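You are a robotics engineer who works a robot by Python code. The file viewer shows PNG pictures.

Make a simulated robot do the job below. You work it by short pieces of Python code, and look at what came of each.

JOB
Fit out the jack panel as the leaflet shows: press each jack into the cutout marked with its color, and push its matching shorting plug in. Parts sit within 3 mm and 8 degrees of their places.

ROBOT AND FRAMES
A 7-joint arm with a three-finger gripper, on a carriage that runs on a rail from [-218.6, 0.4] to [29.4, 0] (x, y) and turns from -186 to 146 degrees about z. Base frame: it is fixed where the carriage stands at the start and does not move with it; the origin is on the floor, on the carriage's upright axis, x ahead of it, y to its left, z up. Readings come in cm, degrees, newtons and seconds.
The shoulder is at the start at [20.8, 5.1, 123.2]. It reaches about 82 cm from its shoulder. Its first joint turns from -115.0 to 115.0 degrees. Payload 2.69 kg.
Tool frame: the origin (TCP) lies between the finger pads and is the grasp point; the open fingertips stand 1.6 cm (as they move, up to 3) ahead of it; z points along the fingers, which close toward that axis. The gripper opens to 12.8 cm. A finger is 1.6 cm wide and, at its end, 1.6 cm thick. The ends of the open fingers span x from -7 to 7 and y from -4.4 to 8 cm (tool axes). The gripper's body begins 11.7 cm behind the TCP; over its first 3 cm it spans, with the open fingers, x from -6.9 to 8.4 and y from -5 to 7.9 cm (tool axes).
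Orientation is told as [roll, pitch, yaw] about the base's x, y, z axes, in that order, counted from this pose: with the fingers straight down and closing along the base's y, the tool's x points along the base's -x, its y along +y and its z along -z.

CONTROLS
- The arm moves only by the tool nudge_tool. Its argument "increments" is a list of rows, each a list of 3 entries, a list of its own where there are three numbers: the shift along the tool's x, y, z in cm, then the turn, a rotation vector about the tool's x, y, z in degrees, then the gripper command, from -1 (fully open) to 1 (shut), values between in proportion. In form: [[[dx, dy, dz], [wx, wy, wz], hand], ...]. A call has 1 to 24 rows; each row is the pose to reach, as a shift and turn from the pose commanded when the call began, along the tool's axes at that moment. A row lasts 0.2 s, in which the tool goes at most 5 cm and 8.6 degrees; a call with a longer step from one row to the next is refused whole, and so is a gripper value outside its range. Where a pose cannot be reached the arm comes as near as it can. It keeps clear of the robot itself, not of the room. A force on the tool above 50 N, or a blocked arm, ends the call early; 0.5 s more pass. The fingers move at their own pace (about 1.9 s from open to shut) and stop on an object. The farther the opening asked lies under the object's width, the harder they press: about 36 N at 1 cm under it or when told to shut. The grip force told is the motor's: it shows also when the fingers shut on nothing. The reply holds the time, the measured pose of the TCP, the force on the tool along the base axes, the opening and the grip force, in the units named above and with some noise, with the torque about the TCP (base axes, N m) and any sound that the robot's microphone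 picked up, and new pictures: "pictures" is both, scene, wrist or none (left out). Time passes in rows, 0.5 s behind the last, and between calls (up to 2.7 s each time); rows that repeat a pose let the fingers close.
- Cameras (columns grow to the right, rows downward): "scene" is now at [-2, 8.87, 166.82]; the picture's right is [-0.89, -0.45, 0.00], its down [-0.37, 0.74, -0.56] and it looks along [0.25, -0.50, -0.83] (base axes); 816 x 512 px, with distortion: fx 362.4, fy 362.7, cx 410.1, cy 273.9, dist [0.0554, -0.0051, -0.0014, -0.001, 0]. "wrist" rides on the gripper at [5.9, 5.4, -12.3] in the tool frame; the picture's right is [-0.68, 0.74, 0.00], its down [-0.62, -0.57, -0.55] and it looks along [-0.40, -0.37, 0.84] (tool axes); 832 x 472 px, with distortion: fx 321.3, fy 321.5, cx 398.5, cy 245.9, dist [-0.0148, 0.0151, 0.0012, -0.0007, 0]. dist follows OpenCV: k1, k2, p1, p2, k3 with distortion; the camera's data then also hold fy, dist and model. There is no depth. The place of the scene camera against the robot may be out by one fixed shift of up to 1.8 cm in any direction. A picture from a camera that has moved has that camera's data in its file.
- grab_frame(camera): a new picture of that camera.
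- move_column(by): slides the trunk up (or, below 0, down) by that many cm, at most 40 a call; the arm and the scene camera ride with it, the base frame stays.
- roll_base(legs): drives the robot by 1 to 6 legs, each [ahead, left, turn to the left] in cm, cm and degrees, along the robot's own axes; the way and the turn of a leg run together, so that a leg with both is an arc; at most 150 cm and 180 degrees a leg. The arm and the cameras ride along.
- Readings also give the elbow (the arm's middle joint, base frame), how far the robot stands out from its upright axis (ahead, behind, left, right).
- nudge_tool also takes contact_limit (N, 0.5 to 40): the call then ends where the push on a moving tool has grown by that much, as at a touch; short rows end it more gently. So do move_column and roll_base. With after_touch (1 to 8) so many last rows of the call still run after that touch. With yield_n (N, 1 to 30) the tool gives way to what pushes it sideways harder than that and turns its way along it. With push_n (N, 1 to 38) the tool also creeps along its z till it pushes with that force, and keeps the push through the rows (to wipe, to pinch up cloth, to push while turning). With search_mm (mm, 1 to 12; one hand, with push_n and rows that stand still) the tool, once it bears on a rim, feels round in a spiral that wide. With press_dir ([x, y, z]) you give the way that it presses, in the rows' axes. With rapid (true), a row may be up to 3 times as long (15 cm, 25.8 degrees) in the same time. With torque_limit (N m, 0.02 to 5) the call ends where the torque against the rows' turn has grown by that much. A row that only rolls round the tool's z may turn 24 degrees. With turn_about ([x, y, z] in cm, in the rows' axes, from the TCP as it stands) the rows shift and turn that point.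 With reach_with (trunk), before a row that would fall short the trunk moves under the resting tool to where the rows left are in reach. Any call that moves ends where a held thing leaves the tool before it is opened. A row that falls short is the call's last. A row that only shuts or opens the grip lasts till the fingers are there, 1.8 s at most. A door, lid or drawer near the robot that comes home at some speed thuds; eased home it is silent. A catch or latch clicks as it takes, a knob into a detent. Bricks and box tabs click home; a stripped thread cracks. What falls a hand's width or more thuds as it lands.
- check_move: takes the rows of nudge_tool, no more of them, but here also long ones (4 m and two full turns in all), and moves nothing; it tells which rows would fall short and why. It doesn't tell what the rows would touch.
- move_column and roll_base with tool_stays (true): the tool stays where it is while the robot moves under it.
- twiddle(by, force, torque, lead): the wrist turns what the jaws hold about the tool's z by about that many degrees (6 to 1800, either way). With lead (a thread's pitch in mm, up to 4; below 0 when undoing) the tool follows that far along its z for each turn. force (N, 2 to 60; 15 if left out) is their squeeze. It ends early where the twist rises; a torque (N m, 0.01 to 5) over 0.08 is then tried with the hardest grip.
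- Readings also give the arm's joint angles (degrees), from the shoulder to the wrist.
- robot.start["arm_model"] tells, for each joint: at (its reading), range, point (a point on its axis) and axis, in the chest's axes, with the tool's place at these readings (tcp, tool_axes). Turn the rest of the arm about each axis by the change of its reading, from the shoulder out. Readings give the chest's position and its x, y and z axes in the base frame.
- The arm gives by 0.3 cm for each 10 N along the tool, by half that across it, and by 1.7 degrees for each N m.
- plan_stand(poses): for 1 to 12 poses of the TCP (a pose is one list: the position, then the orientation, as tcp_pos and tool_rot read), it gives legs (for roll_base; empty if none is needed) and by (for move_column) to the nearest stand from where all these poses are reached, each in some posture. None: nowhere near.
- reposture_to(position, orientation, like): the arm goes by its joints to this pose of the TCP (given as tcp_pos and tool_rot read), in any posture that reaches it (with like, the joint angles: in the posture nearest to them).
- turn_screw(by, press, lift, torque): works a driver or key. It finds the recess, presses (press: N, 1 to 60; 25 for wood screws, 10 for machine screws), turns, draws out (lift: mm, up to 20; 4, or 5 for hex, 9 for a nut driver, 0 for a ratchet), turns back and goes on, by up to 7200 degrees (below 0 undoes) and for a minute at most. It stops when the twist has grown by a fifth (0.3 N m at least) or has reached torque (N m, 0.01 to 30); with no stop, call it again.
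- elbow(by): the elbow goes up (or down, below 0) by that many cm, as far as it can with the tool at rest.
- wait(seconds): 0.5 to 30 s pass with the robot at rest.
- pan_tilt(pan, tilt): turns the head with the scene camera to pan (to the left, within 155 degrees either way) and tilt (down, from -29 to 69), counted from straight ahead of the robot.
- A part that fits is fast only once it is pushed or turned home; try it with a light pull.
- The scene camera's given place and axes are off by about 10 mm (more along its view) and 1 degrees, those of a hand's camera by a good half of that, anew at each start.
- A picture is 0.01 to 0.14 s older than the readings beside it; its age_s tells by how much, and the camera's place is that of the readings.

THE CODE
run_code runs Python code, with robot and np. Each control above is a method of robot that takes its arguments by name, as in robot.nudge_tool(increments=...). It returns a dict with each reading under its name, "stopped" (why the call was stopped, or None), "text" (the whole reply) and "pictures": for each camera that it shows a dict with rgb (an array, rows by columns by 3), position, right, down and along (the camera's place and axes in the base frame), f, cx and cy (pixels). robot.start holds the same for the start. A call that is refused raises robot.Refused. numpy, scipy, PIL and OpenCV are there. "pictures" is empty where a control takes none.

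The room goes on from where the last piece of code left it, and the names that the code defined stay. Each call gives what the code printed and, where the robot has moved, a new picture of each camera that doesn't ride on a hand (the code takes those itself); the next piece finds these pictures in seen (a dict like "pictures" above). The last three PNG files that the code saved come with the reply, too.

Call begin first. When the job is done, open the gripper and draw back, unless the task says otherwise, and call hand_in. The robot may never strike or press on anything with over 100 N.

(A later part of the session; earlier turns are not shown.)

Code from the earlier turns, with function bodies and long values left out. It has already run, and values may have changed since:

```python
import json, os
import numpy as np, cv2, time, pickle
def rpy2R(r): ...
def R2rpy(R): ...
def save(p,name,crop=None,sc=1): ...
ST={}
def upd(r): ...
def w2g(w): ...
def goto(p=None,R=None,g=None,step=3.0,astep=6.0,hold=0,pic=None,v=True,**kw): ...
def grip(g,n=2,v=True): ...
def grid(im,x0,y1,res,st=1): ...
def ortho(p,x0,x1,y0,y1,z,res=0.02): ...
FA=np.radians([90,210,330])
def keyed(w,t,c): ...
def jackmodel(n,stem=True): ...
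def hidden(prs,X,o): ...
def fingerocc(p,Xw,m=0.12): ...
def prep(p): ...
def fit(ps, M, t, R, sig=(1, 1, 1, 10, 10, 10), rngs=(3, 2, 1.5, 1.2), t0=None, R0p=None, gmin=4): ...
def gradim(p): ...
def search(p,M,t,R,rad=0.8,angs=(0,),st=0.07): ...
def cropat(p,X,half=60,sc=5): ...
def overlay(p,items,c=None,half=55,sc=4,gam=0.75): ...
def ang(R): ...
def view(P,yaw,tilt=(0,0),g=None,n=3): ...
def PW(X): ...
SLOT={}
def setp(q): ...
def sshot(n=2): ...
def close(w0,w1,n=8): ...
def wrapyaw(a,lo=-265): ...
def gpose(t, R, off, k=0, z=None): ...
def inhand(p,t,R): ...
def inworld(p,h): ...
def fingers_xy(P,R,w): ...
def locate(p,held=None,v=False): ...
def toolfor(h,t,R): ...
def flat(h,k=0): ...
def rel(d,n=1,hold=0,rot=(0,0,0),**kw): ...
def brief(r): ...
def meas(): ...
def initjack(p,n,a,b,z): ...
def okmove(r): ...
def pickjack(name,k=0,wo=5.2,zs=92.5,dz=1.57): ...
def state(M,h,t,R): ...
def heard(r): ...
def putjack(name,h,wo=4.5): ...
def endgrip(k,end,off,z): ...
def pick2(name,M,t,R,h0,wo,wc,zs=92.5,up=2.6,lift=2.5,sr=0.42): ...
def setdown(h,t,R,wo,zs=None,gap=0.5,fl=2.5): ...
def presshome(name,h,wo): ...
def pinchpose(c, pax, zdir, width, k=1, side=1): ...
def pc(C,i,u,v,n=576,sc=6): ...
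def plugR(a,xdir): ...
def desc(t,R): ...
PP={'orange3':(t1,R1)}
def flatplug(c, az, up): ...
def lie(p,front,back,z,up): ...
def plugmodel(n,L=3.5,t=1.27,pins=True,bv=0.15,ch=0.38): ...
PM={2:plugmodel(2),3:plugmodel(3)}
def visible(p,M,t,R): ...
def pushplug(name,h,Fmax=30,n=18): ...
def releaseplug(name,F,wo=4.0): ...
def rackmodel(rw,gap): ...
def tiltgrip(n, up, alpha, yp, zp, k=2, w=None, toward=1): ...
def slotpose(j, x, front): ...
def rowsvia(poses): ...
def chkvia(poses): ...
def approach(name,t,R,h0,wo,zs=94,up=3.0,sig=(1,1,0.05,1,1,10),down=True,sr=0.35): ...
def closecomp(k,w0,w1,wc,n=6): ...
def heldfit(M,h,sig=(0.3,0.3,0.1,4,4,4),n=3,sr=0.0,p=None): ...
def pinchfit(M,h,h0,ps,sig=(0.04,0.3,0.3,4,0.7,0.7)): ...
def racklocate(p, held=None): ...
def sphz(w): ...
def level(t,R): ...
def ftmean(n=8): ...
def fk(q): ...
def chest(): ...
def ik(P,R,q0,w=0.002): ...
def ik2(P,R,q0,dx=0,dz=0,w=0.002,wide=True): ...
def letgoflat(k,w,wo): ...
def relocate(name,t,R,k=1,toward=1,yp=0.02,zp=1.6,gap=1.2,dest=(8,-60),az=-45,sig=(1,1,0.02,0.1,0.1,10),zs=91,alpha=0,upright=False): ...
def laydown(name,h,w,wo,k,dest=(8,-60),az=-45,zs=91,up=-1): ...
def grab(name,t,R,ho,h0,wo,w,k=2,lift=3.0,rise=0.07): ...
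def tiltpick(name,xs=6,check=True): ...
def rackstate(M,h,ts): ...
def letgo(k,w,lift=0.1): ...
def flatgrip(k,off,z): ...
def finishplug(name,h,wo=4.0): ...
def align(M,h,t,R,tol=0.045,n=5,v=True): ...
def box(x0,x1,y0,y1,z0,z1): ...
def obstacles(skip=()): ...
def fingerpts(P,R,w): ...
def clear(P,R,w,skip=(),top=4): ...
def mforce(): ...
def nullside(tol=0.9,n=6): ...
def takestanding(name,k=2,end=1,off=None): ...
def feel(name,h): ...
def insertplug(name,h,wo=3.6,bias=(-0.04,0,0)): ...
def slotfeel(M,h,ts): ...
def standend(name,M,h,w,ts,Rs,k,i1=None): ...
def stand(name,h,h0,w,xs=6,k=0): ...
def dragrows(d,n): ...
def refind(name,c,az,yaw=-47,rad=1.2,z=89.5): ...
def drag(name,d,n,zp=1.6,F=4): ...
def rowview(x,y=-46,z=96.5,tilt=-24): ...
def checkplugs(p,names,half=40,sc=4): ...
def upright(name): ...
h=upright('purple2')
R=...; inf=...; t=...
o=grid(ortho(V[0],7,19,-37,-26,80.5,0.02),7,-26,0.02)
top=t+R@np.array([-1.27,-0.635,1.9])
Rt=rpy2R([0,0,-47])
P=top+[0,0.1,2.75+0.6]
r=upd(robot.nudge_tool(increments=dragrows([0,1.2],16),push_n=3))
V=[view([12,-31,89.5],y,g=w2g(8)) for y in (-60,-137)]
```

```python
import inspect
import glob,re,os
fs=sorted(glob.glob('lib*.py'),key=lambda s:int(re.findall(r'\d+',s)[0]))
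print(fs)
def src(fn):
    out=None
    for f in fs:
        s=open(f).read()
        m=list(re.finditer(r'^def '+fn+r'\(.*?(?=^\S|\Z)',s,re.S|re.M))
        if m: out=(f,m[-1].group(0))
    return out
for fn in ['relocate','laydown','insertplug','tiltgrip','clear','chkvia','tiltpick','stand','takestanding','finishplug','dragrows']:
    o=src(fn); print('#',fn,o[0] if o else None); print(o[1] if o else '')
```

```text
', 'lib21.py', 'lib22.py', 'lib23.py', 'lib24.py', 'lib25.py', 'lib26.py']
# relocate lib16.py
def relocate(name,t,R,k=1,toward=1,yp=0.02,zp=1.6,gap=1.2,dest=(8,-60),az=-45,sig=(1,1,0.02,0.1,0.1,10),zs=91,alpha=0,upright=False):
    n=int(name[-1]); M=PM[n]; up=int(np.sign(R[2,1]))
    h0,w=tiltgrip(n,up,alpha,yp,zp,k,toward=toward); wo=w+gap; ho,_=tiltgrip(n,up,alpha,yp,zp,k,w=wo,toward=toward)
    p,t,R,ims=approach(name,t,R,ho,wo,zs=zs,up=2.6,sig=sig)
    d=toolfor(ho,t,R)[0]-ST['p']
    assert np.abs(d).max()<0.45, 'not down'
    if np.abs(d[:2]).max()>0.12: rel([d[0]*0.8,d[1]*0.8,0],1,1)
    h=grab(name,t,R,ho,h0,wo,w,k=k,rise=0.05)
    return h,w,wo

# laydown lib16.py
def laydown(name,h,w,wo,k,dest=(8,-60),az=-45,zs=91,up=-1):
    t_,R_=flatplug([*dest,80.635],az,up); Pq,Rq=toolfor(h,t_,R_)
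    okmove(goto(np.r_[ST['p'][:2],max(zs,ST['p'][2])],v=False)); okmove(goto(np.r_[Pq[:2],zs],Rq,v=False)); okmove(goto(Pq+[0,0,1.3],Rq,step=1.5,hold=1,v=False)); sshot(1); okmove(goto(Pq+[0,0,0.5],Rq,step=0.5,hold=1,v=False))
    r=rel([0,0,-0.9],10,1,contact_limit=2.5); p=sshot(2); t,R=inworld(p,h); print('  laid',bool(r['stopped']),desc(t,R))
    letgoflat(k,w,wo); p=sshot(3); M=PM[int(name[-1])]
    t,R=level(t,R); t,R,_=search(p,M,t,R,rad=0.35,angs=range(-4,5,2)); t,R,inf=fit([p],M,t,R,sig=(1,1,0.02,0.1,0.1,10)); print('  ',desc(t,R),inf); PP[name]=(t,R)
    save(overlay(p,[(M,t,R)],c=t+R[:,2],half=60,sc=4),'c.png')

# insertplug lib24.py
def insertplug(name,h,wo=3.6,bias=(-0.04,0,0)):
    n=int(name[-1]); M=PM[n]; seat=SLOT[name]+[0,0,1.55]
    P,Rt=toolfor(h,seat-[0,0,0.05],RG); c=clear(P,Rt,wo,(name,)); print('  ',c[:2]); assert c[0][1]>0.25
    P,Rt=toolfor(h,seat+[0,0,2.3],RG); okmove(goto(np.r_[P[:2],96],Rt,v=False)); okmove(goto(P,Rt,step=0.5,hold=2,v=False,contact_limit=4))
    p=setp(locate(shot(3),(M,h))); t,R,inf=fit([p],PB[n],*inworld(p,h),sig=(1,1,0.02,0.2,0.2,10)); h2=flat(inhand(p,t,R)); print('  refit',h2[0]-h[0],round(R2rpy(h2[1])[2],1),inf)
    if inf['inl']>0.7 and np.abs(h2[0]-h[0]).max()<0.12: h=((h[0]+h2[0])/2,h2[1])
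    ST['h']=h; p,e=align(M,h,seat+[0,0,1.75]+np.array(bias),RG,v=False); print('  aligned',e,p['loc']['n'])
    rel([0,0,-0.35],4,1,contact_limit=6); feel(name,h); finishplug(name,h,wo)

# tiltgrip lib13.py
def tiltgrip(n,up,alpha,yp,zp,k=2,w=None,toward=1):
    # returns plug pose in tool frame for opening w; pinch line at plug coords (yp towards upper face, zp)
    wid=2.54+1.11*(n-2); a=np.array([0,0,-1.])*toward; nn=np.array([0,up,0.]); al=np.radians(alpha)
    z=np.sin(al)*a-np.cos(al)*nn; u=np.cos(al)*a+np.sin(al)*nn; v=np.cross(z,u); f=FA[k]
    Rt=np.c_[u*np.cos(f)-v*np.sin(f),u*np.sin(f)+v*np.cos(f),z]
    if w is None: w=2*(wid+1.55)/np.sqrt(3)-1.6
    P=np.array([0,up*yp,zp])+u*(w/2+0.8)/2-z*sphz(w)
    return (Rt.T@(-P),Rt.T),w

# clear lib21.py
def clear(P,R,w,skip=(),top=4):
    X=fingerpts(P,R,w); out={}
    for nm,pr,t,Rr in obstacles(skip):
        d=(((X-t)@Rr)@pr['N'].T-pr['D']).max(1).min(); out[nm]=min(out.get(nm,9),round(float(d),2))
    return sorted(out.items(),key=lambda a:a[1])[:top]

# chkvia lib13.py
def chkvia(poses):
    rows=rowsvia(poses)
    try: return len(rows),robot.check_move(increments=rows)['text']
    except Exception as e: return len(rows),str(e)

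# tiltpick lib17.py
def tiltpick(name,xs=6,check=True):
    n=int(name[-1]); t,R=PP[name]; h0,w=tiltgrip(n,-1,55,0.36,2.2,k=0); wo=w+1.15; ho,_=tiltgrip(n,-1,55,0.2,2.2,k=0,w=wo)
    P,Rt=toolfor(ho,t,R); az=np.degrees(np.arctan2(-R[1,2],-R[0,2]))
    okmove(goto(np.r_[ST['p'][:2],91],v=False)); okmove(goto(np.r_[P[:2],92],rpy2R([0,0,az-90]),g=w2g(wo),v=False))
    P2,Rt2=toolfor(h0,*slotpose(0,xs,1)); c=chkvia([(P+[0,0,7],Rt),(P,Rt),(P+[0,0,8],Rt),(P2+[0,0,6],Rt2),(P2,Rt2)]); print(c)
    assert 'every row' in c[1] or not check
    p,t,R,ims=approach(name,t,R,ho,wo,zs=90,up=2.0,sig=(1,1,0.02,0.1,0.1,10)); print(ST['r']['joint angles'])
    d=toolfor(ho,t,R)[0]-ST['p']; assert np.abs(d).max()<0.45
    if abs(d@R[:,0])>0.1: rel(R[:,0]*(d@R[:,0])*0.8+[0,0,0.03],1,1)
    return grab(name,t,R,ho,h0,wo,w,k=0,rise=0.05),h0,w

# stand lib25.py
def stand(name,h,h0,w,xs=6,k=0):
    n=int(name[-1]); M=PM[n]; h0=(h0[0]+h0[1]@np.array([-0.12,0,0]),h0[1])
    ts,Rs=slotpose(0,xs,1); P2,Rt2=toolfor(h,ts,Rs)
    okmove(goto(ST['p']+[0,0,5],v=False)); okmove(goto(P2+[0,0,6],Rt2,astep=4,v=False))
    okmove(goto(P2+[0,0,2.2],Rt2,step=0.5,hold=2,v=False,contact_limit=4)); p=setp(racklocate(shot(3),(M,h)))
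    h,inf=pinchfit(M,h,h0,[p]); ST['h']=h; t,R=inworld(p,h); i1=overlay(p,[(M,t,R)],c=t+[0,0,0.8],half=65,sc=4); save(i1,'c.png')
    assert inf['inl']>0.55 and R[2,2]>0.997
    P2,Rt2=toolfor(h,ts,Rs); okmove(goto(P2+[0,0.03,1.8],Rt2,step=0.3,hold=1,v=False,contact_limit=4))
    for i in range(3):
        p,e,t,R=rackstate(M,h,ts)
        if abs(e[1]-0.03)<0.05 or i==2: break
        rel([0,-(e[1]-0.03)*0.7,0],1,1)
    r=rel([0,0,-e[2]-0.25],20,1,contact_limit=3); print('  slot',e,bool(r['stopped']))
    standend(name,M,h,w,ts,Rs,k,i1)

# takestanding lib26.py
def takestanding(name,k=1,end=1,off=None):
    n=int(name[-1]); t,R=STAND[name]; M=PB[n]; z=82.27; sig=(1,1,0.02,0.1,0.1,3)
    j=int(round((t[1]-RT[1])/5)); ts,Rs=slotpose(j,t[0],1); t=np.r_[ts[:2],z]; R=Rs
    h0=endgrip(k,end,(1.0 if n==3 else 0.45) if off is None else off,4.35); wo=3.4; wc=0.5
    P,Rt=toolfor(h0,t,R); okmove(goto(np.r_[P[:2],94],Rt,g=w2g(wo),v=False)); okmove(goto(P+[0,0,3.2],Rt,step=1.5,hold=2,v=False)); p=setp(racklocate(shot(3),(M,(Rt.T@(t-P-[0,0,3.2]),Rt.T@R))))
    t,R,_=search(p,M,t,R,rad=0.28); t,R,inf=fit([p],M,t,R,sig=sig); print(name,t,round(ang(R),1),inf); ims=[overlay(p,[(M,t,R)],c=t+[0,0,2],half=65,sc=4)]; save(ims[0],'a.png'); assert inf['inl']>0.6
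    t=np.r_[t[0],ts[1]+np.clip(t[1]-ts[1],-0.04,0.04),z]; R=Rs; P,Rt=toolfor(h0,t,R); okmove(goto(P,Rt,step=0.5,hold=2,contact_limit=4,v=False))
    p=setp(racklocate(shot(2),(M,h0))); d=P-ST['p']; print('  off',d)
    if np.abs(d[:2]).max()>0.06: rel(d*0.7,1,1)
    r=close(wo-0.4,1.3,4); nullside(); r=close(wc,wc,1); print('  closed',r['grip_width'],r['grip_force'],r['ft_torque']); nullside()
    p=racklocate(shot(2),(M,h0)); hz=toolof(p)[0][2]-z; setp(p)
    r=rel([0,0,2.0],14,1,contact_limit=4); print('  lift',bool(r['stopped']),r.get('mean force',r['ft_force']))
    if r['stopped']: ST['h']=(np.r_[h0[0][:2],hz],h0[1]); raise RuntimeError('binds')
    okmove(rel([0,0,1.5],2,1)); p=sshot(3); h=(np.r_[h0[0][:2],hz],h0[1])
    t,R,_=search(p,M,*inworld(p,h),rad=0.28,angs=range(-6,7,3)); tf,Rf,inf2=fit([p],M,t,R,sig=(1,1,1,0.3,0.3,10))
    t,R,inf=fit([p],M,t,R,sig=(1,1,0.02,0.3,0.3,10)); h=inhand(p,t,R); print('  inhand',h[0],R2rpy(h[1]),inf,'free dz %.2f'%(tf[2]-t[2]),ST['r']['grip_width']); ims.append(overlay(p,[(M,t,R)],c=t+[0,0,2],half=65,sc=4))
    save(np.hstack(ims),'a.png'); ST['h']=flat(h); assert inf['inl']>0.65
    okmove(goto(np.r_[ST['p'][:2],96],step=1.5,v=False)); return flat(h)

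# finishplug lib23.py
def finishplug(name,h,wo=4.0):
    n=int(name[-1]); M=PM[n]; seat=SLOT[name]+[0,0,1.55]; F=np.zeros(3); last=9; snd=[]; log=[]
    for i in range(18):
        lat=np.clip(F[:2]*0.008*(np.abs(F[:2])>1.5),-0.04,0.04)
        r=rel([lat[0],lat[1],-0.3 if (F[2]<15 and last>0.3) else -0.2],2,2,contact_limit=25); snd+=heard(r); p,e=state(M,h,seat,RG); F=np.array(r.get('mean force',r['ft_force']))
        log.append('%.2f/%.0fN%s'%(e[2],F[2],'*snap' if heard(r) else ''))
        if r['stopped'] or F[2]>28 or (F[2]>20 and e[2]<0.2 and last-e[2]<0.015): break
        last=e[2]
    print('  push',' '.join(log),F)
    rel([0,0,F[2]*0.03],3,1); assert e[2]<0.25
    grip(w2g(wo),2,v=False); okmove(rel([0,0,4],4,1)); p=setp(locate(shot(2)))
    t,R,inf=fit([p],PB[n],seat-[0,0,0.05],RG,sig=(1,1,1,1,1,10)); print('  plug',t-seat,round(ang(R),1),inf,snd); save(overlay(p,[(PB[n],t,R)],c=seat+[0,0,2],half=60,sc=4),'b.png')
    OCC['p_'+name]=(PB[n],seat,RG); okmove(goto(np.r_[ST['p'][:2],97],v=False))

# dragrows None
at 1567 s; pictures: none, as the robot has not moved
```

```python
for fn in ['approach','grab','letgoflat','view','flatplug','obstacles','fingerpts','fit']:
    o=src(fn); print('#',fn,o[0] if o else None); print(o[1] if o else '')
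print(PP['blue2'], ST['p'], R2rpy(ST['R']))
t,R=refind('blue2',[11.3,-31],0,yaw=-120,rad=1.0)
```

```text
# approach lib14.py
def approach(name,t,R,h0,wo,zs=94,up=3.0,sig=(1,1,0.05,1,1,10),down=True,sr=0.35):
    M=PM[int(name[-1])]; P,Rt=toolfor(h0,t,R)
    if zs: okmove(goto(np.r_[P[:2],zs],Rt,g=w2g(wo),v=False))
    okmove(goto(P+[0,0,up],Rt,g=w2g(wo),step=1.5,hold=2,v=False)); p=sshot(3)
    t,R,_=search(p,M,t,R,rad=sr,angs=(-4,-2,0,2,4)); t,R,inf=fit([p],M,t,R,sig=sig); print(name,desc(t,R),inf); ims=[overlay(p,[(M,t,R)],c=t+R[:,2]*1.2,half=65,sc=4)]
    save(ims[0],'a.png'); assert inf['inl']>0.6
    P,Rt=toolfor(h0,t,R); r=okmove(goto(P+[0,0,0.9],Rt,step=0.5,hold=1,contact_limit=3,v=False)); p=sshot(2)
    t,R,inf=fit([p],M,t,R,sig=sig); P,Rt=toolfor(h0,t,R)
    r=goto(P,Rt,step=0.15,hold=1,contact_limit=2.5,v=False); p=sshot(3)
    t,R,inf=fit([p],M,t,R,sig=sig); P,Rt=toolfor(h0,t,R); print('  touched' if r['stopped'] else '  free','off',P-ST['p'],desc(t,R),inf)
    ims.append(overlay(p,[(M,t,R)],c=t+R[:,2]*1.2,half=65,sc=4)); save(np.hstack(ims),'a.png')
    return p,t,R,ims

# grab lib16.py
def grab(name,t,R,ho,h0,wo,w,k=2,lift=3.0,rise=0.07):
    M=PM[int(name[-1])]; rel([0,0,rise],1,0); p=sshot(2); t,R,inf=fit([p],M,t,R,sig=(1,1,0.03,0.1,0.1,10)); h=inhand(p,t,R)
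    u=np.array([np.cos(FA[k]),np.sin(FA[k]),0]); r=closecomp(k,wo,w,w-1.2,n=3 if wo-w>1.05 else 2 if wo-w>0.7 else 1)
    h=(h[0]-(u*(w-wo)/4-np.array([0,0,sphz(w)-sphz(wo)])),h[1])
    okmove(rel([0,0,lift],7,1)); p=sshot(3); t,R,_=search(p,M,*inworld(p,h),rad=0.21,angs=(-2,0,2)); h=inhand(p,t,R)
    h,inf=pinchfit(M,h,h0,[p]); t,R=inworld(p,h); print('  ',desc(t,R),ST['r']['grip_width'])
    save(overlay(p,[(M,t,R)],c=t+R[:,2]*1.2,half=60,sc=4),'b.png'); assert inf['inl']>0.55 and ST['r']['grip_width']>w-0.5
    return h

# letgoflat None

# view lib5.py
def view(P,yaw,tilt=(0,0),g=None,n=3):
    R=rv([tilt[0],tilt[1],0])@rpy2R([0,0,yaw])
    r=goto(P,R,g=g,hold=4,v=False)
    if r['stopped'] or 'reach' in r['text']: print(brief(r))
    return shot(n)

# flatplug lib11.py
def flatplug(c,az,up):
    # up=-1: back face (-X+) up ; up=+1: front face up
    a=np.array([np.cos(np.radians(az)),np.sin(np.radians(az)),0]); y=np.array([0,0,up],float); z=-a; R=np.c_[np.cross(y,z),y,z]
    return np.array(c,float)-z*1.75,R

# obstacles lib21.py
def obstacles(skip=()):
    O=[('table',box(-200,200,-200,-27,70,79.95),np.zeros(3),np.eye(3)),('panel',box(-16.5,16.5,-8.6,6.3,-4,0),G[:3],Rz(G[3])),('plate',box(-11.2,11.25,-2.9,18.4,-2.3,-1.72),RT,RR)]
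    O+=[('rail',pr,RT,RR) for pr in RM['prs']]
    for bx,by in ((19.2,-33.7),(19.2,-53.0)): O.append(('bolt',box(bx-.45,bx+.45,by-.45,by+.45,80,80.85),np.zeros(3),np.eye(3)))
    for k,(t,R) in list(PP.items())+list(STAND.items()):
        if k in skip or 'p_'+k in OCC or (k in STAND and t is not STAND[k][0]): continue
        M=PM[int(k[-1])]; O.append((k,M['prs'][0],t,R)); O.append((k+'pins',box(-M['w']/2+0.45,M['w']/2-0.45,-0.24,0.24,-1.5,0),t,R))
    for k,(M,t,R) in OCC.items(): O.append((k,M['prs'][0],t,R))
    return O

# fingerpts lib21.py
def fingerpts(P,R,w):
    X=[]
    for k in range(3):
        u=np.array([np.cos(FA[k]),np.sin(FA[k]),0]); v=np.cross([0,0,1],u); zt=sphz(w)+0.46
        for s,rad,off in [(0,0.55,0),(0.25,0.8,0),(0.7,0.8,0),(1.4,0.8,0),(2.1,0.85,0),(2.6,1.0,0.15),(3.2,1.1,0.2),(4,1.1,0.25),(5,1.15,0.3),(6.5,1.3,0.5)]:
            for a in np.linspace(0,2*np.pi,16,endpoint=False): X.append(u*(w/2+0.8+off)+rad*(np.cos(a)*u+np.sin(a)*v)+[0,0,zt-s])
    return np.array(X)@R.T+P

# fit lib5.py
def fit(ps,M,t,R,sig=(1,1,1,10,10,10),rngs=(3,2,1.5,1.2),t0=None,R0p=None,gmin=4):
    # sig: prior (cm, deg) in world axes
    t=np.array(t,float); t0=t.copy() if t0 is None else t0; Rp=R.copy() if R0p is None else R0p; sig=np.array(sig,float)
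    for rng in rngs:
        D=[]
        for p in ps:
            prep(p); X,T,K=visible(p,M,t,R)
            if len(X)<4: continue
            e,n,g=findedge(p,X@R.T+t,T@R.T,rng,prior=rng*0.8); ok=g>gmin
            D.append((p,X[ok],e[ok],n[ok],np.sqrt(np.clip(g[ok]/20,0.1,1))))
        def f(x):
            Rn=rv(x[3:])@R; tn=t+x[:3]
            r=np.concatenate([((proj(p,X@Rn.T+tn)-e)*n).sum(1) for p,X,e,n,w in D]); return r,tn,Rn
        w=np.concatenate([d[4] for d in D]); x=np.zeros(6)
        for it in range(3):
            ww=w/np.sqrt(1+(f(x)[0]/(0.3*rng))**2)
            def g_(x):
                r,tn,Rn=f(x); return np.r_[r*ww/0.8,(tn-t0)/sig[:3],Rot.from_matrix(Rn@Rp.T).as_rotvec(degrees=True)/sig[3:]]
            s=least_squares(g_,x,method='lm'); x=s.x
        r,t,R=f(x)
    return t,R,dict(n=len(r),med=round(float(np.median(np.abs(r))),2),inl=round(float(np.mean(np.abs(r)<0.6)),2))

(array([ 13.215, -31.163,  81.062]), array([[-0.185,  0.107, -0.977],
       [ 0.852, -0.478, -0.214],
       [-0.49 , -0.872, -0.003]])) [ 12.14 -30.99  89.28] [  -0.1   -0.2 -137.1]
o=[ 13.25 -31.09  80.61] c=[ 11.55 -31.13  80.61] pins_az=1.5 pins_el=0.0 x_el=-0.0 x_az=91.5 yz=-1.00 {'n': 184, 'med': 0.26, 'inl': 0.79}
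at 1569 s; pictures: scene, a.png
```

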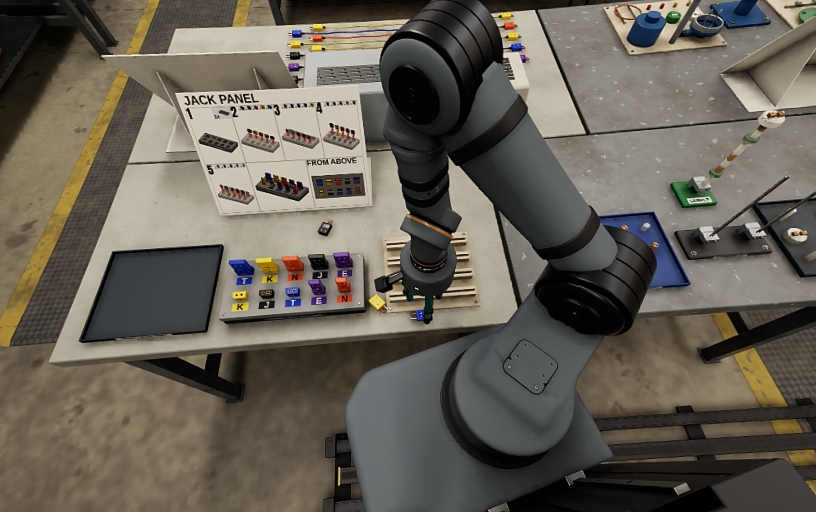

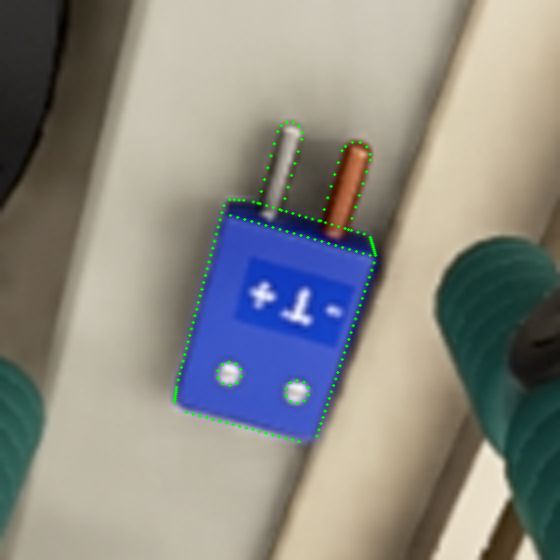

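```python
t,R=PP['blue2']
for k in (0,1,2):
  for al,yp in [(0,0.3),(0,0.46),(20,0.4),(30,0.4),(55,0.36)]:
    for tw in (1,-1):
        h0,w=tiltgrip(2,-1,al,yp,1.6,k,toward=tw); wo=w+0.8
        ho,_=tiltgrip(2,-1,al,yp,1.6,k,w=wo,toward=tw); P,Rt=toolfor(ho,t,R)
        if k==0: print(k,al,yp,tw,round(w,2),np.round(P,1),np.round(R2rpy(Rt)),clear(P,Rt,wo,('blue2',))[:3])
for fn in ['closecomp','sphz','pinchfit']:
    o=src(fn); print('#',fn,o[0] if o else None); print(o[1] if o else '')
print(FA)
```

```text
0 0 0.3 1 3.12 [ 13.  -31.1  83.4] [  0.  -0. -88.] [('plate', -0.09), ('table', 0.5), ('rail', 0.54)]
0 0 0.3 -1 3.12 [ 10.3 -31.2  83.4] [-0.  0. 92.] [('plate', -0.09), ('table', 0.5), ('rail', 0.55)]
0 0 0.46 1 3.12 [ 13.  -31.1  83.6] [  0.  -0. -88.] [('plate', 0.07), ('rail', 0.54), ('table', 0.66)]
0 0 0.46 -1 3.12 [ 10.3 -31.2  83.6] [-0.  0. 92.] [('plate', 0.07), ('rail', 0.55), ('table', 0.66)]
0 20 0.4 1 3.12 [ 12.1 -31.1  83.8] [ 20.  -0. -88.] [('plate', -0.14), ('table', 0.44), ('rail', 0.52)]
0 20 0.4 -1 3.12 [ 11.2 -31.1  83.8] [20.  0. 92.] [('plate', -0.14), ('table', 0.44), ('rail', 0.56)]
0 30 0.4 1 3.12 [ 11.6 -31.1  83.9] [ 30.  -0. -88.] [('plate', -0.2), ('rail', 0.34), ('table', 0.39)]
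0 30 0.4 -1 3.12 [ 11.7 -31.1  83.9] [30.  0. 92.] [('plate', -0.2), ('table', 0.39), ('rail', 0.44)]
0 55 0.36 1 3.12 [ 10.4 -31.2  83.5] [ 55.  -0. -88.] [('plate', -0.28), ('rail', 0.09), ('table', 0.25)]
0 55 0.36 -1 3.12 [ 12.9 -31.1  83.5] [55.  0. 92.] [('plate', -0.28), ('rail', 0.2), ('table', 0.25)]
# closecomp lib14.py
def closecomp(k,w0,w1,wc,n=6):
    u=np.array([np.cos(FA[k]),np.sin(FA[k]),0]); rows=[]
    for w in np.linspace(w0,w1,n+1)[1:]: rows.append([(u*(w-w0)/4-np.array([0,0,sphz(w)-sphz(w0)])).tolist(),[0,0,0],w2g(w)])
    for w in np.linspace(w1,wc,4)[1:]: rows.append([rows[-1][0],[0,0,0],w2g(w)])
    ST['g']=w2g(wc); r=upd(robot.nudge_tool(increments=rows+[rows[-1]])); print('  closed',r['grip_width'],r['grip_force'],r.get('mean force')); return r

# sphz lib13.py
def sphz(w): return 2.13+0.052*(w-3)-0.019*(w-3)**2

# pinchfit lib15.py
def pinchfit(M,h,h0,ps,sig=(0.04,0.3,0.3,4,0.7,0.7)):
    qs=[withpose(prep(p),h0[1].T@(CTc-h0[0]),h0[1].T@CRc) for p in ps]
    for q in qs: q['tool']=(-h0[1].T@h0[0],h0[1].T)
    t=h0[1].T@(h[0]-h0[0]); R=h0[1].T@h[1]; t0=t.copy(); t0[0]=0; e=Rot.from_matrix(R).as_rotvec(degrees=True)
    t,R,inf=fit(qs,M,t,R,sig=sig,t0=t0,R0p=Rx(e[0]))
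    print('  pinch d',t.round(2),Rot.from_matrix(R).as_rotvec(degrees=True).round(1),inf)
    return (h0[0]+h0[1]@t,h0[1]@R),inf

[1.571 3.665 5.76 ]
at 1569 s; pictures: none, as the robot has not moved
```

```python
t,R=PP['blue2']
ho,_=tiltgrip(2,-1,0,0.48,1.35,0,w=4.1); P,Rt=toolfor(ho,t,R); print(clear(P,Rt,4.1,('blue2',)))
print(chkvia([(np.r_[P[:2],89],Rt),(P,Rt),(np.r_[P[:2],91],Rt),([8,-60,91],rpy2R([0,0,-135])),([8,-60,83],rpy2R([0,0,-135]))]))
h,w,wo=relocate('blue2',t,R,k=0,alpha=0,yp=0.48,zp=1.35,gap=1.0,zs=89)
print(h[0],w,wo)
```

```text
[('plate', 0.09), ('rail', 0.47), ('table', 0.68), ('bolt', 1.93)]
Traceback (most recent call last):
  File "code113", line 3, in <module>
    print(chkvia([(np.r_[P[:2],89],Rt),(P,Rt),(np.r_[P[:2],91],Rt),([8,-60,91],rpy2R([0,0,-135])),([8,-60,83],rpy2R([0,0,-135]))]))
          ~~~~~~^^^^^^^^^^^^^^^^^^^^^^^^^^^^^^^^^^^^^^^^^^^^^^^^^^^^^^^^^^^^^^^^^^^^^^^^^^^^^^^^^^^^^^^^^^^^^^^^^^^^^^^^^^^^^^^^^^
TypeError: unsupported operand type(s) for -: 'list' and 'list'
at 1569 s; pictures: none, as the robot has not moved
```

```python
A=np.array
c=chkvia([(np.r_[P[:2],89],Rt),(P,Rt),(np.r_[P[:2],91],Rt),(A([8.,-60,91]),rpy2R([0,0,-135])),(A([8.,-60,83]),rpy2R([0,0,-135]))]); print(c); assert 'every row' in c[1]
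h,w,wo=relocate('blue2',t,R,k=0,alpha=0,yp=0.48,zp=1.35,gap=1.0,zs=89)
print(h[0],w,wo)
```

```text
(8, 'every row is in reach')
blue2 o=[ 13.18 -31.12  80.61] c=[ 11.48 -31.16  80.61] pins_az=1.2 pins_el=0.0 x_el=-0.0 x_az=91.2 yz=-1.00 {'n': 159, 'med': 0.24, 'inl': 0.85}
  free off [-0.054  0.073 -0.097] o=[ 13.24 -31.15  80.61] c=[ 11.54 -31.18  80.61] pins_az=1.1 pins_el=0.0 x_el=-0.0 x_az=91.1 yz=-1.00 {'n': 155, 'med': 0.27, 'inl': 0.82}
  closed 2.98 33.2 [0.02, -0.04, 0.18]
  pinch d [-0.05  0.08  0.17] [-0.2  0.9 -0.3] {'n': 121, 'med': 0.21, 'inl': 0.9}
   o=[ 13.13 -31.16  83.56] c=[ 11.43 -31.16  83.55] pins_az=-0.1 pins_el=0.1 x_el=0.1 x_az=89.9 yz=-1.00 2.98
[-0.052 -0.002  3.041] 3.122725201971139 4.122725201971139
at 1588 s; pictures: scene, a.png, b.png
```

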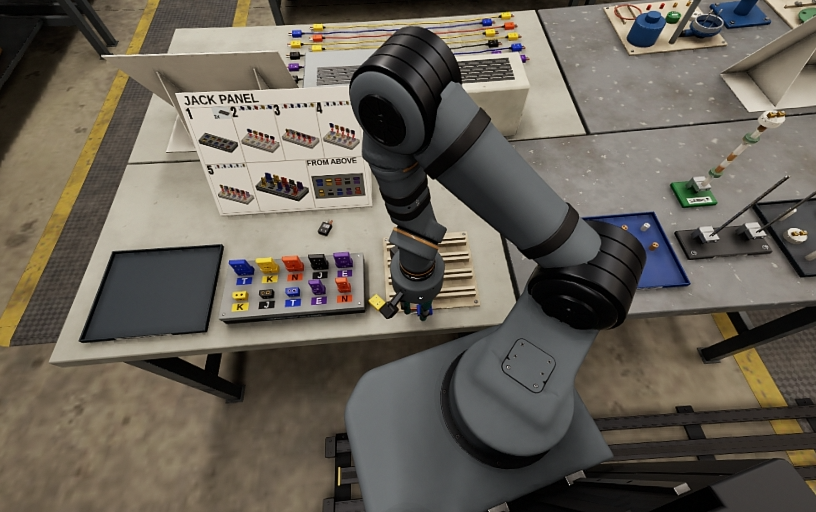

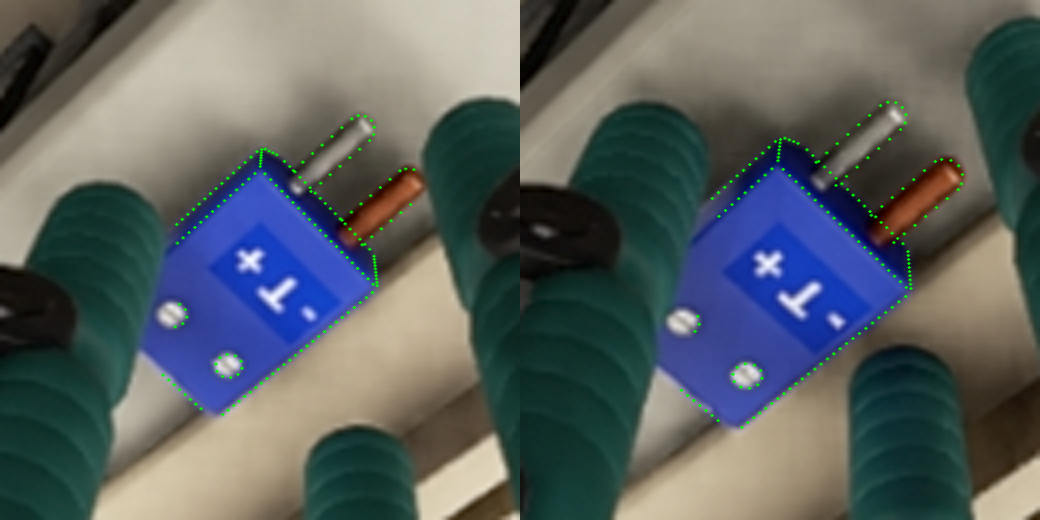

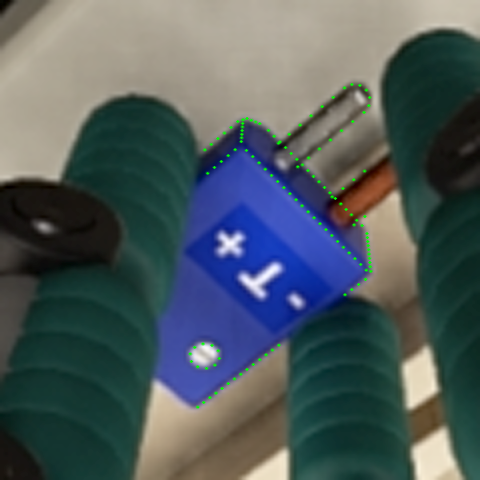

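```python
os.remove('a.png'); os.remove('b.png')
laydown('blue2',h,w,wo,0,zs=90.5)
```

```text
laid True o=[  9.25 -61.33  80.68] c=[  8.05 -60.13  80.67] pins_az=-45.2 pins_el=0.1 x_el=0.3 x_az=44.8 yz=-1.00
  open 4.11 [-0.16, -0.08, -0.61]
   o=[  9.3  -61.27  80.63] c=[  8.1  -60.07  80.63] pins_az=-45.0 pins_el=0.0 x_el=0.0 x_az=45.0 yz=-1.00 {'n': 175, 'med': 0.38, 'inl': 0.7}
at 1602 s; pictures: scene, c.png
```

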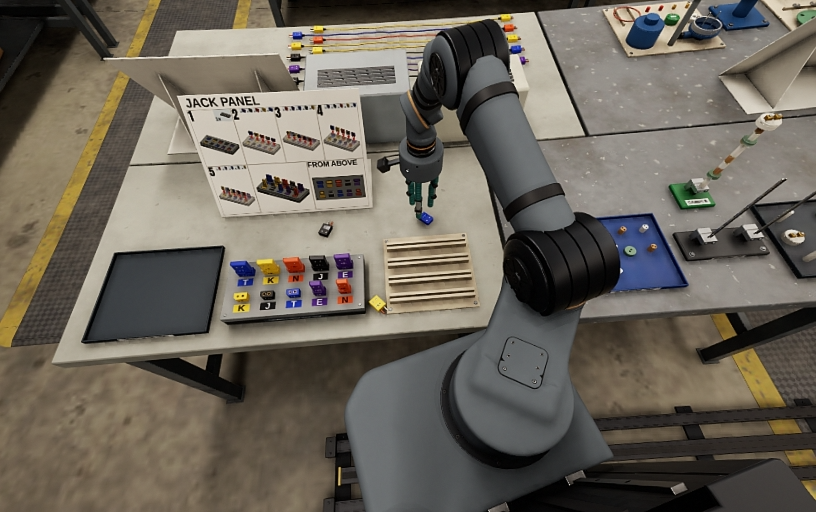

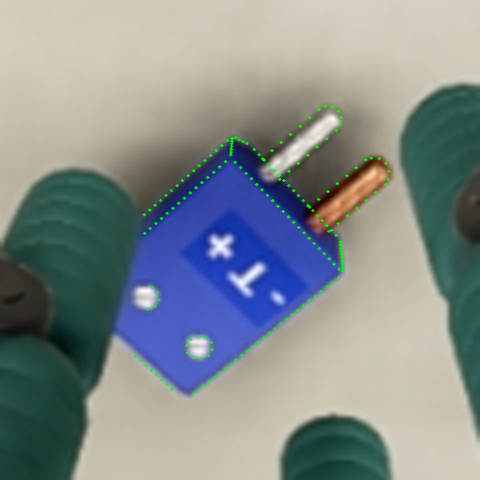

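```python
h=upright('blue2'); print(h[0],R2rpy(h[1]))
```

```text
(10, 'every row is in reach')
blue2 o=[  9.29 -61.24  80.62] c=[  8.09 -60.03  80.62] pins_az=-45.4 pins_el=0.0 x_el=0.0 x_az=44.6 yz=-1.00 {'n': 116, 'med': 0.24, 'inl': 0.85}
  touched off [ 0.011 -0.121 -0.163] o=[  9.2  -61.38  80.6 ] c=[  7.99 -60.18  80.6 ] pins_az=-44.8 pins_el=0.0 x_el=0.0 x_az=45.2 yz=-1.00 {'n': 148, 'med': 0.23, 'inl': 0.9}
[-21.9, 81.0, 85.0, 92.2, 71.5, 64.9, -104.2]
  closed 2.97 33.5 [-0.05, -0.01, -0.13]
  pinch d [-0.09  0.11 -0.12] [-0.4 -0.5 -0.5] {'n': 107, 'med': 0.25, 'inl': 0.93}
   o=[  9.2  -61.46  83.46] c=[  8.   -60.26  83.44] pins_az=-44.9 pins_el=0.8 x_el=0.5 x_az=45.1 yz=-1.00 2.97
  pinch d [ 0.    0.23 -0.18] [-0.9 -0.5  0.2] {'n': 119, 'med': 0.21, 'inl': 0.87}
  slot [0.071 0.076 1.836] True
  stands o=[  6.1  -50.89  82.24] c=[  6.12 -50.92  83.94] pins_az=113.8 pins_el=-88.9 x_el=-0.4 x_az=0.0 yz=0.02 {'n': 154, 'med': 0.27, 'inl': 0.86}
blue2 [  6.153 -51.026  82.267] -2.1 {'n': 105, 'med': 0.16, 'inl': 0.88}
  off [0.08  0.092 0.083]
  side [[0.0, -0.0, -0.1]]
  closed 1.69 35.9 [-0.03, -0.03, 0.02]
  side [[-0.1, 0.1, -0.2]]
  lift False [0.5, 0.4, 0.0]
  inhand [0.253 0.168 4.305] [ 0.055  0.002 30.513] {'n': 42, 'med': 0.12, 'inl': 0.98} free dz -0.28 1.69
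[0.253 0.168 4.305] [ 0.     0.    30.513]
at 1673 s; pictures: scene, c.png, a.png
```

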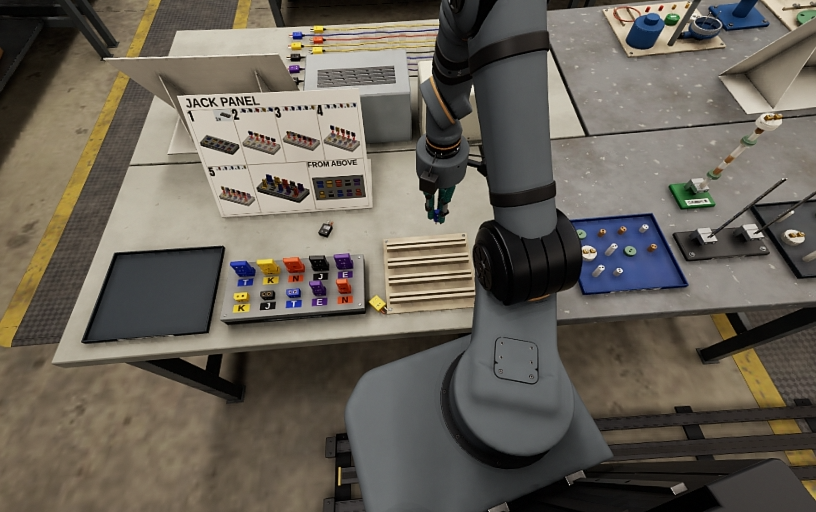

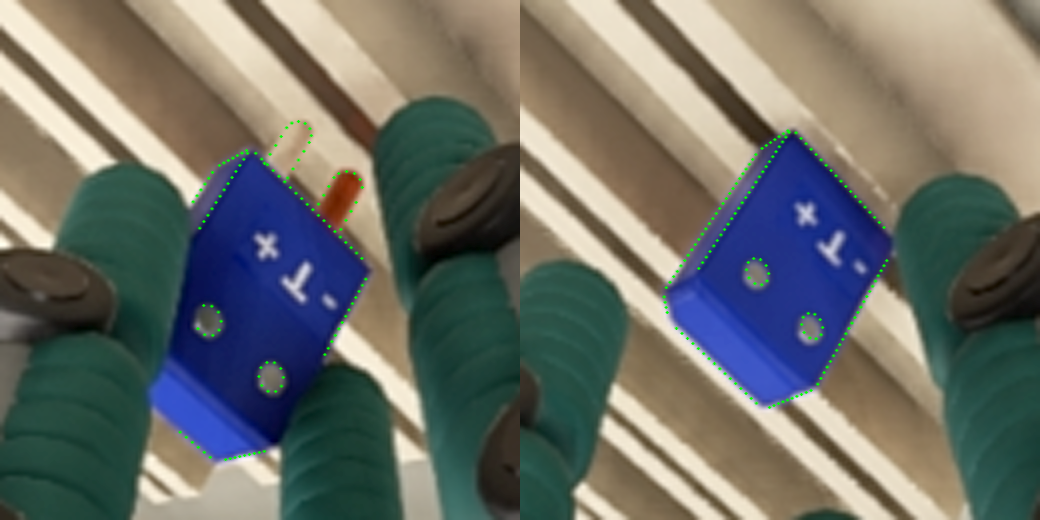

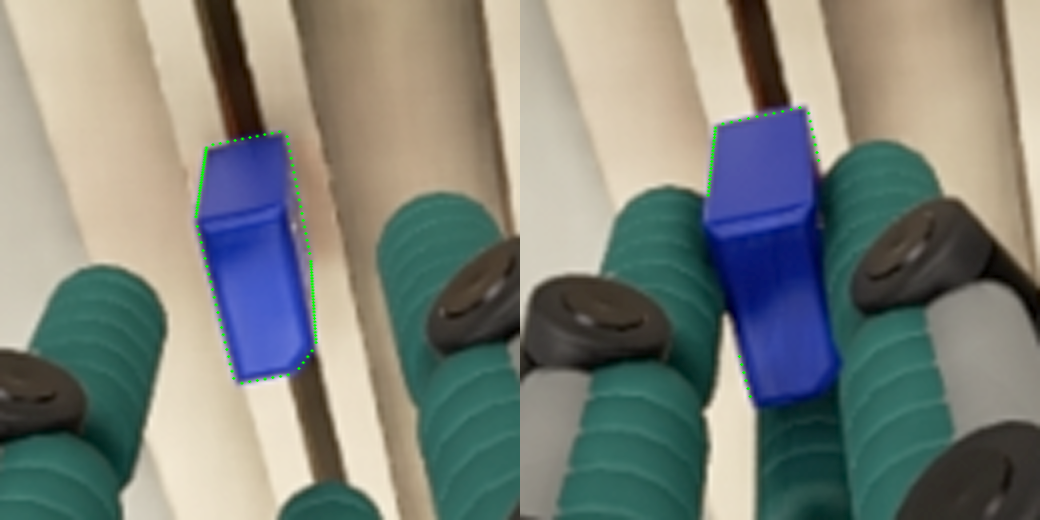

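```python
for f in ('a.png','c.png'):
    if os.path.exists(f): os.remove(f)
print(SLOT['blue2'])
insertplug('blue2',h,wo=3.0,bias=(0.03,0,0))
```

```text
[ 41.865 -37.949  84.   ]
   [('j_blue2', 1.3), ('j_black2', 1.39)]
  refit [ 0.046  0.047 -0.001] 31.3 {'n': 49, 'med': 0.09, 'inl': 0.76}
  aligned [ 0.027 -0.037  0.052  0.13   0.05  -0.117] 102
  feel [ 0.06 -0.03  1.26][-0.  0. -0.] [ 0.06 -0.    1.07][0. 1. 1.] [ 0.05 -0.    0.91][0. 1. 3.]
  push 0.58/3N 0.46/6N 0.32/10N -0.06/8N*snap -0.07/12N -0.08/17N -0.08/22N [ 0.57  0.39 22.28]
  plug [ 0.016  0.028 -0.064] -0.4 {'n': 102, 'med': 0.18, 'inl': 0.94} ['heard: snap']
at 1697 s; pictures: scene, b.png
```

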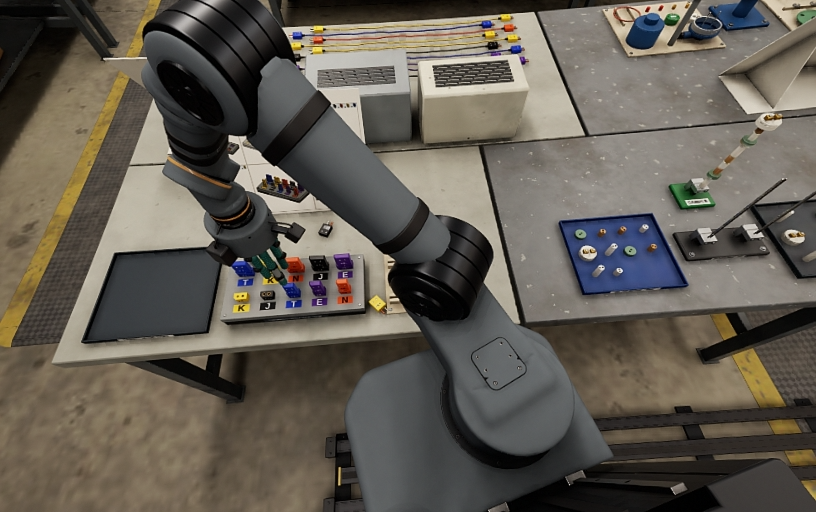

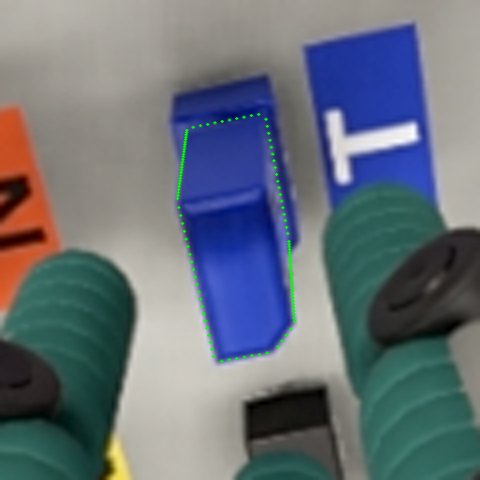

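```python
s=seen['scene']
import cv2
def ray(s,u,v):
    K=np.array([[s['f'],0,s['cx']],[0,s.get('fy',s['f']),s['cy']],[0,0,1]]); n=cv2.undistortPoints(np.array([[[u,v]]],float),K,np.array(s['dist'],float))[0,0]
    return np.array(s['position']),np.array(s['along'])+n[0]*np.array(s['right'])+n[1]*np.array(s['down'])
for (b,tp) in [((222,216),(180,95)),((372,208),(360,87))]:
    o,d=ray(s,*b); B=o+d*(80.2-o[2])/d[2]; o,d=ray(s,*tp); T=o+d*(B[0]-o[0])/d[0]; print(B,T)
    for L in (26,29.7):
        lam=np.linspace(40,150,2000); Q=o+lam[:,None]*d; i=np.argmin(np.abs(np.linalg.norm(Q-B,axis=1)-L)+(Q[:,2]<90)*100); print('  ',L,Q[i])
print(R2rpy(ST['R']),ST['p'],PP['black2'][0],desc(*PP['black2']))
t,R=PP['black2']
for k in (0,1,2):
    for tw in (1,-1):
        ho,_=tiltgrip(2,-1,0,0.05,1.35,k,w=4.2,toward=tw); P,Rt=toolfor(ho,t,R); print(k,tw,P,R2rpy(Rt),clear(P,Rt,4.2,('black2',))[:2])
im=s['rgb'][130:330,160:360]; save(cv2.resize(im,None,fx=4,fy=4,interpolation=cv2.INTER_CUBIC),'a.png')
```

```text
[ 64.238 -65.841  80.2  ] [ 64.238 -81.761 105.814]
   26 [ 64.853 -82.856 105.049]
   29.7 [ 64.853 -82.856 105.049]
[ 22.098 -65.176  80.2  ] [ 22.098 -86.984 102.403]
   26 [ 21.861 -82.699 105.381]
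   29.7 [ 21.861 -82.699 105.381]
[-0.1  0.1 30.8] [ 42.16 -37.95  97.1 ] [ 35.107 -60.258  80.433] o=[ 35.11 -60.26  80.43] c=[ 35.84 -58.73  80.38] pins_az=-115.7 pins_el=1.8 x_el=-0.7 x_az=-25.8 yz=-1.00
0 1 [ 35.126 -60.291  82.999] [  1.759  -0.715 154.235] [('table', -0.02), ('panel', 8.61)]
0 -1 [ 36.385 -57.68   82.91 ] [ -1.759   0.715 -25.765] [('table', -0.12), ('panel', 5.7)]
1 1 [ 35.126 -60.291  82.999] [ -1.499  -1.166 -85.738] [('table', -0.02), ('panel', 8.61)]
1 -1 [ 36.385 -57.68   82.91 ] [ 1.499  1.166 94.262] [('table', -0.12), ('panel', 5.7)]
2 1 [ 35.126 -60.291  82.999] [-0.261  1.881 34.242] [('table', -0.02), ('panel', 8.61)]
2 -1 [ 36.385 -57.68   82.91 ] [   0.261   -1.881 -145.758] [('table', -0.12), ('panel', 5.7)]
at 1697 s; pictures: a.png
```

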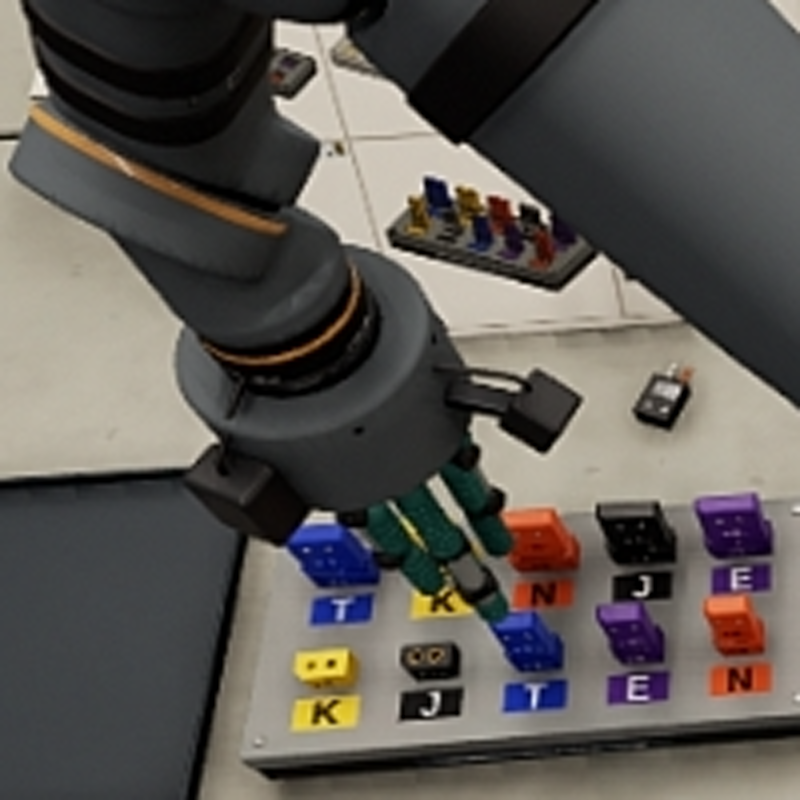

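```python
Rt=rpy2R([0,0,-86])
c=chkvia([(A([36,-58.,97]),rpy2R([0,0,-30])),(A([35.8,-58.7,96]),Rt),(A([35.1,-60.3,83]),Rt),(A([35.1,-60.3,90]),Rt),(A([8,-60.3,90]),rpy2R([0,0,-15])),(A([8,-60.3,83]),rpy2R([0,0,-15]))]); print(c); assert 'every row' in c[1]
okmove(goto(A([36,-58.,97]),rpy2R([0,0,-30]),v=False)); okmove(goto(A([35.8,-58.7,96]),Rt,v=False))
t,R=refind('black2',[35.8,-58.7],-116,yaw=-86,rad=1.2,z=89.5)
```

```text
(13, 'every row is in reach')
o=[ 35.16 -60.19  80.61] c=[ 35.87 -58.65  80.61] pins_az=-114.9 pins_el=0.0 x_el=-0.0 x_az=-24.9 yz=-1.00 {'n': 160, 'med': 0.24, 'inl': 0.79}
at 1704 s; pictures: scene, a.png
```

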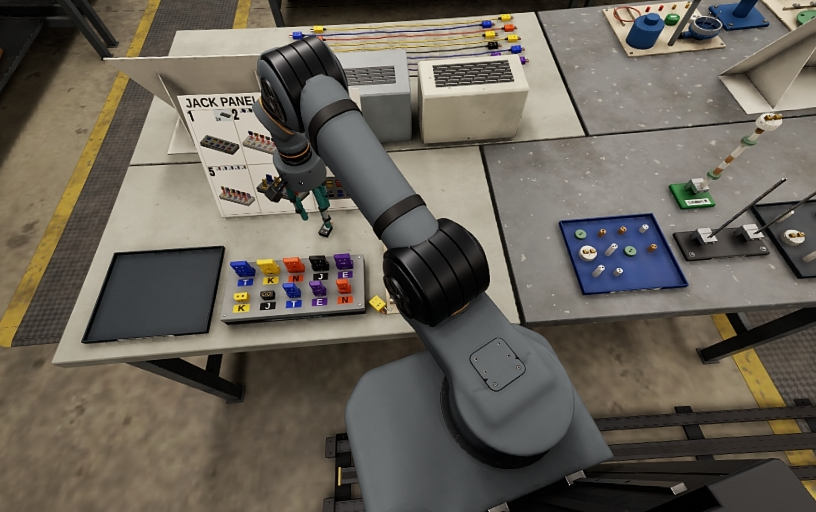

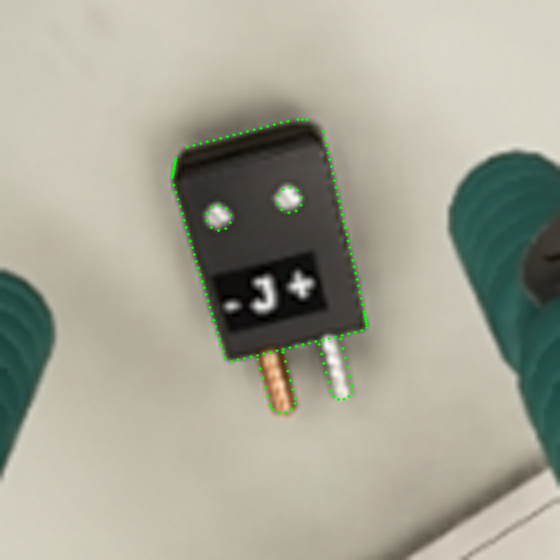

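```python
h,w,wo=relocate('black2',t,R,k=1,alpha=0,yp=0.1,zp=1.4,gap=1.1,zs=None)
print(h[0],w,wo)
laydown('black2',h,w,wo,1,zs=90)
```

```text
black2 o=[ 35.1  -60.11  80.6 ] c=[ 35.82 -58.56  80.6 ] pins_az=-114.8 pins_el=0.0 x_el=-0.0 x_az=-24.8 yz=-1.00 {'n': 157, 'med': 0.27, 'inl': 0.73}
  free off [ 0.045  0.004 -0.021] o=[ 35.09 -60.17  80.57] c=[ 35.81 -58.63  80.57] pins_az=-114.9 pins_el=0.1 x_el=-0.0 x_az=-24.9 yz=-1.00 {'n': 153, 'med': 0.2, 'inl': 0.88}
  closed 3.13 34.9 [-0.26, -0.05, 0.12]
  pinch d [-0.    0.16 -0.  ] [-2.3  0.1 -0.1] {'n': 118, 'med': 0.15, 'inl': 0.97}
   o=[ 35.02 -60.2   83.39] c=[ 35.73 -58.65  83.31] pins_az=-114.6 pins_el=2.5 x_el=0.1 x_az=-24.6 yz=-1.00 3.13
[-0.194 -0.112  2.749] 3.122725201971139 4.222725201971139
  laid True o=[  9.35 -61.09  80.39] c=[  8.15 -59.89  80.38] pins_az=-45.0 pins_el=0.3 x_el=0.2 x_az=45.0 yz=-1.00
  open 4.25 [-0.36, -0.15, -0.46]
   o=[  9.34 -60.95  80.63] c=[  8.14 -59.74  80.63] pins_az=-45.4 pins_el=0.0 x_el=-0.0 x_az=44.6 yz=-1.00 {'n': 153, 'med': 0.2, 'inl': 0.86}
at 1724 s; pictures: scene, a.png, b.png, c.png
```

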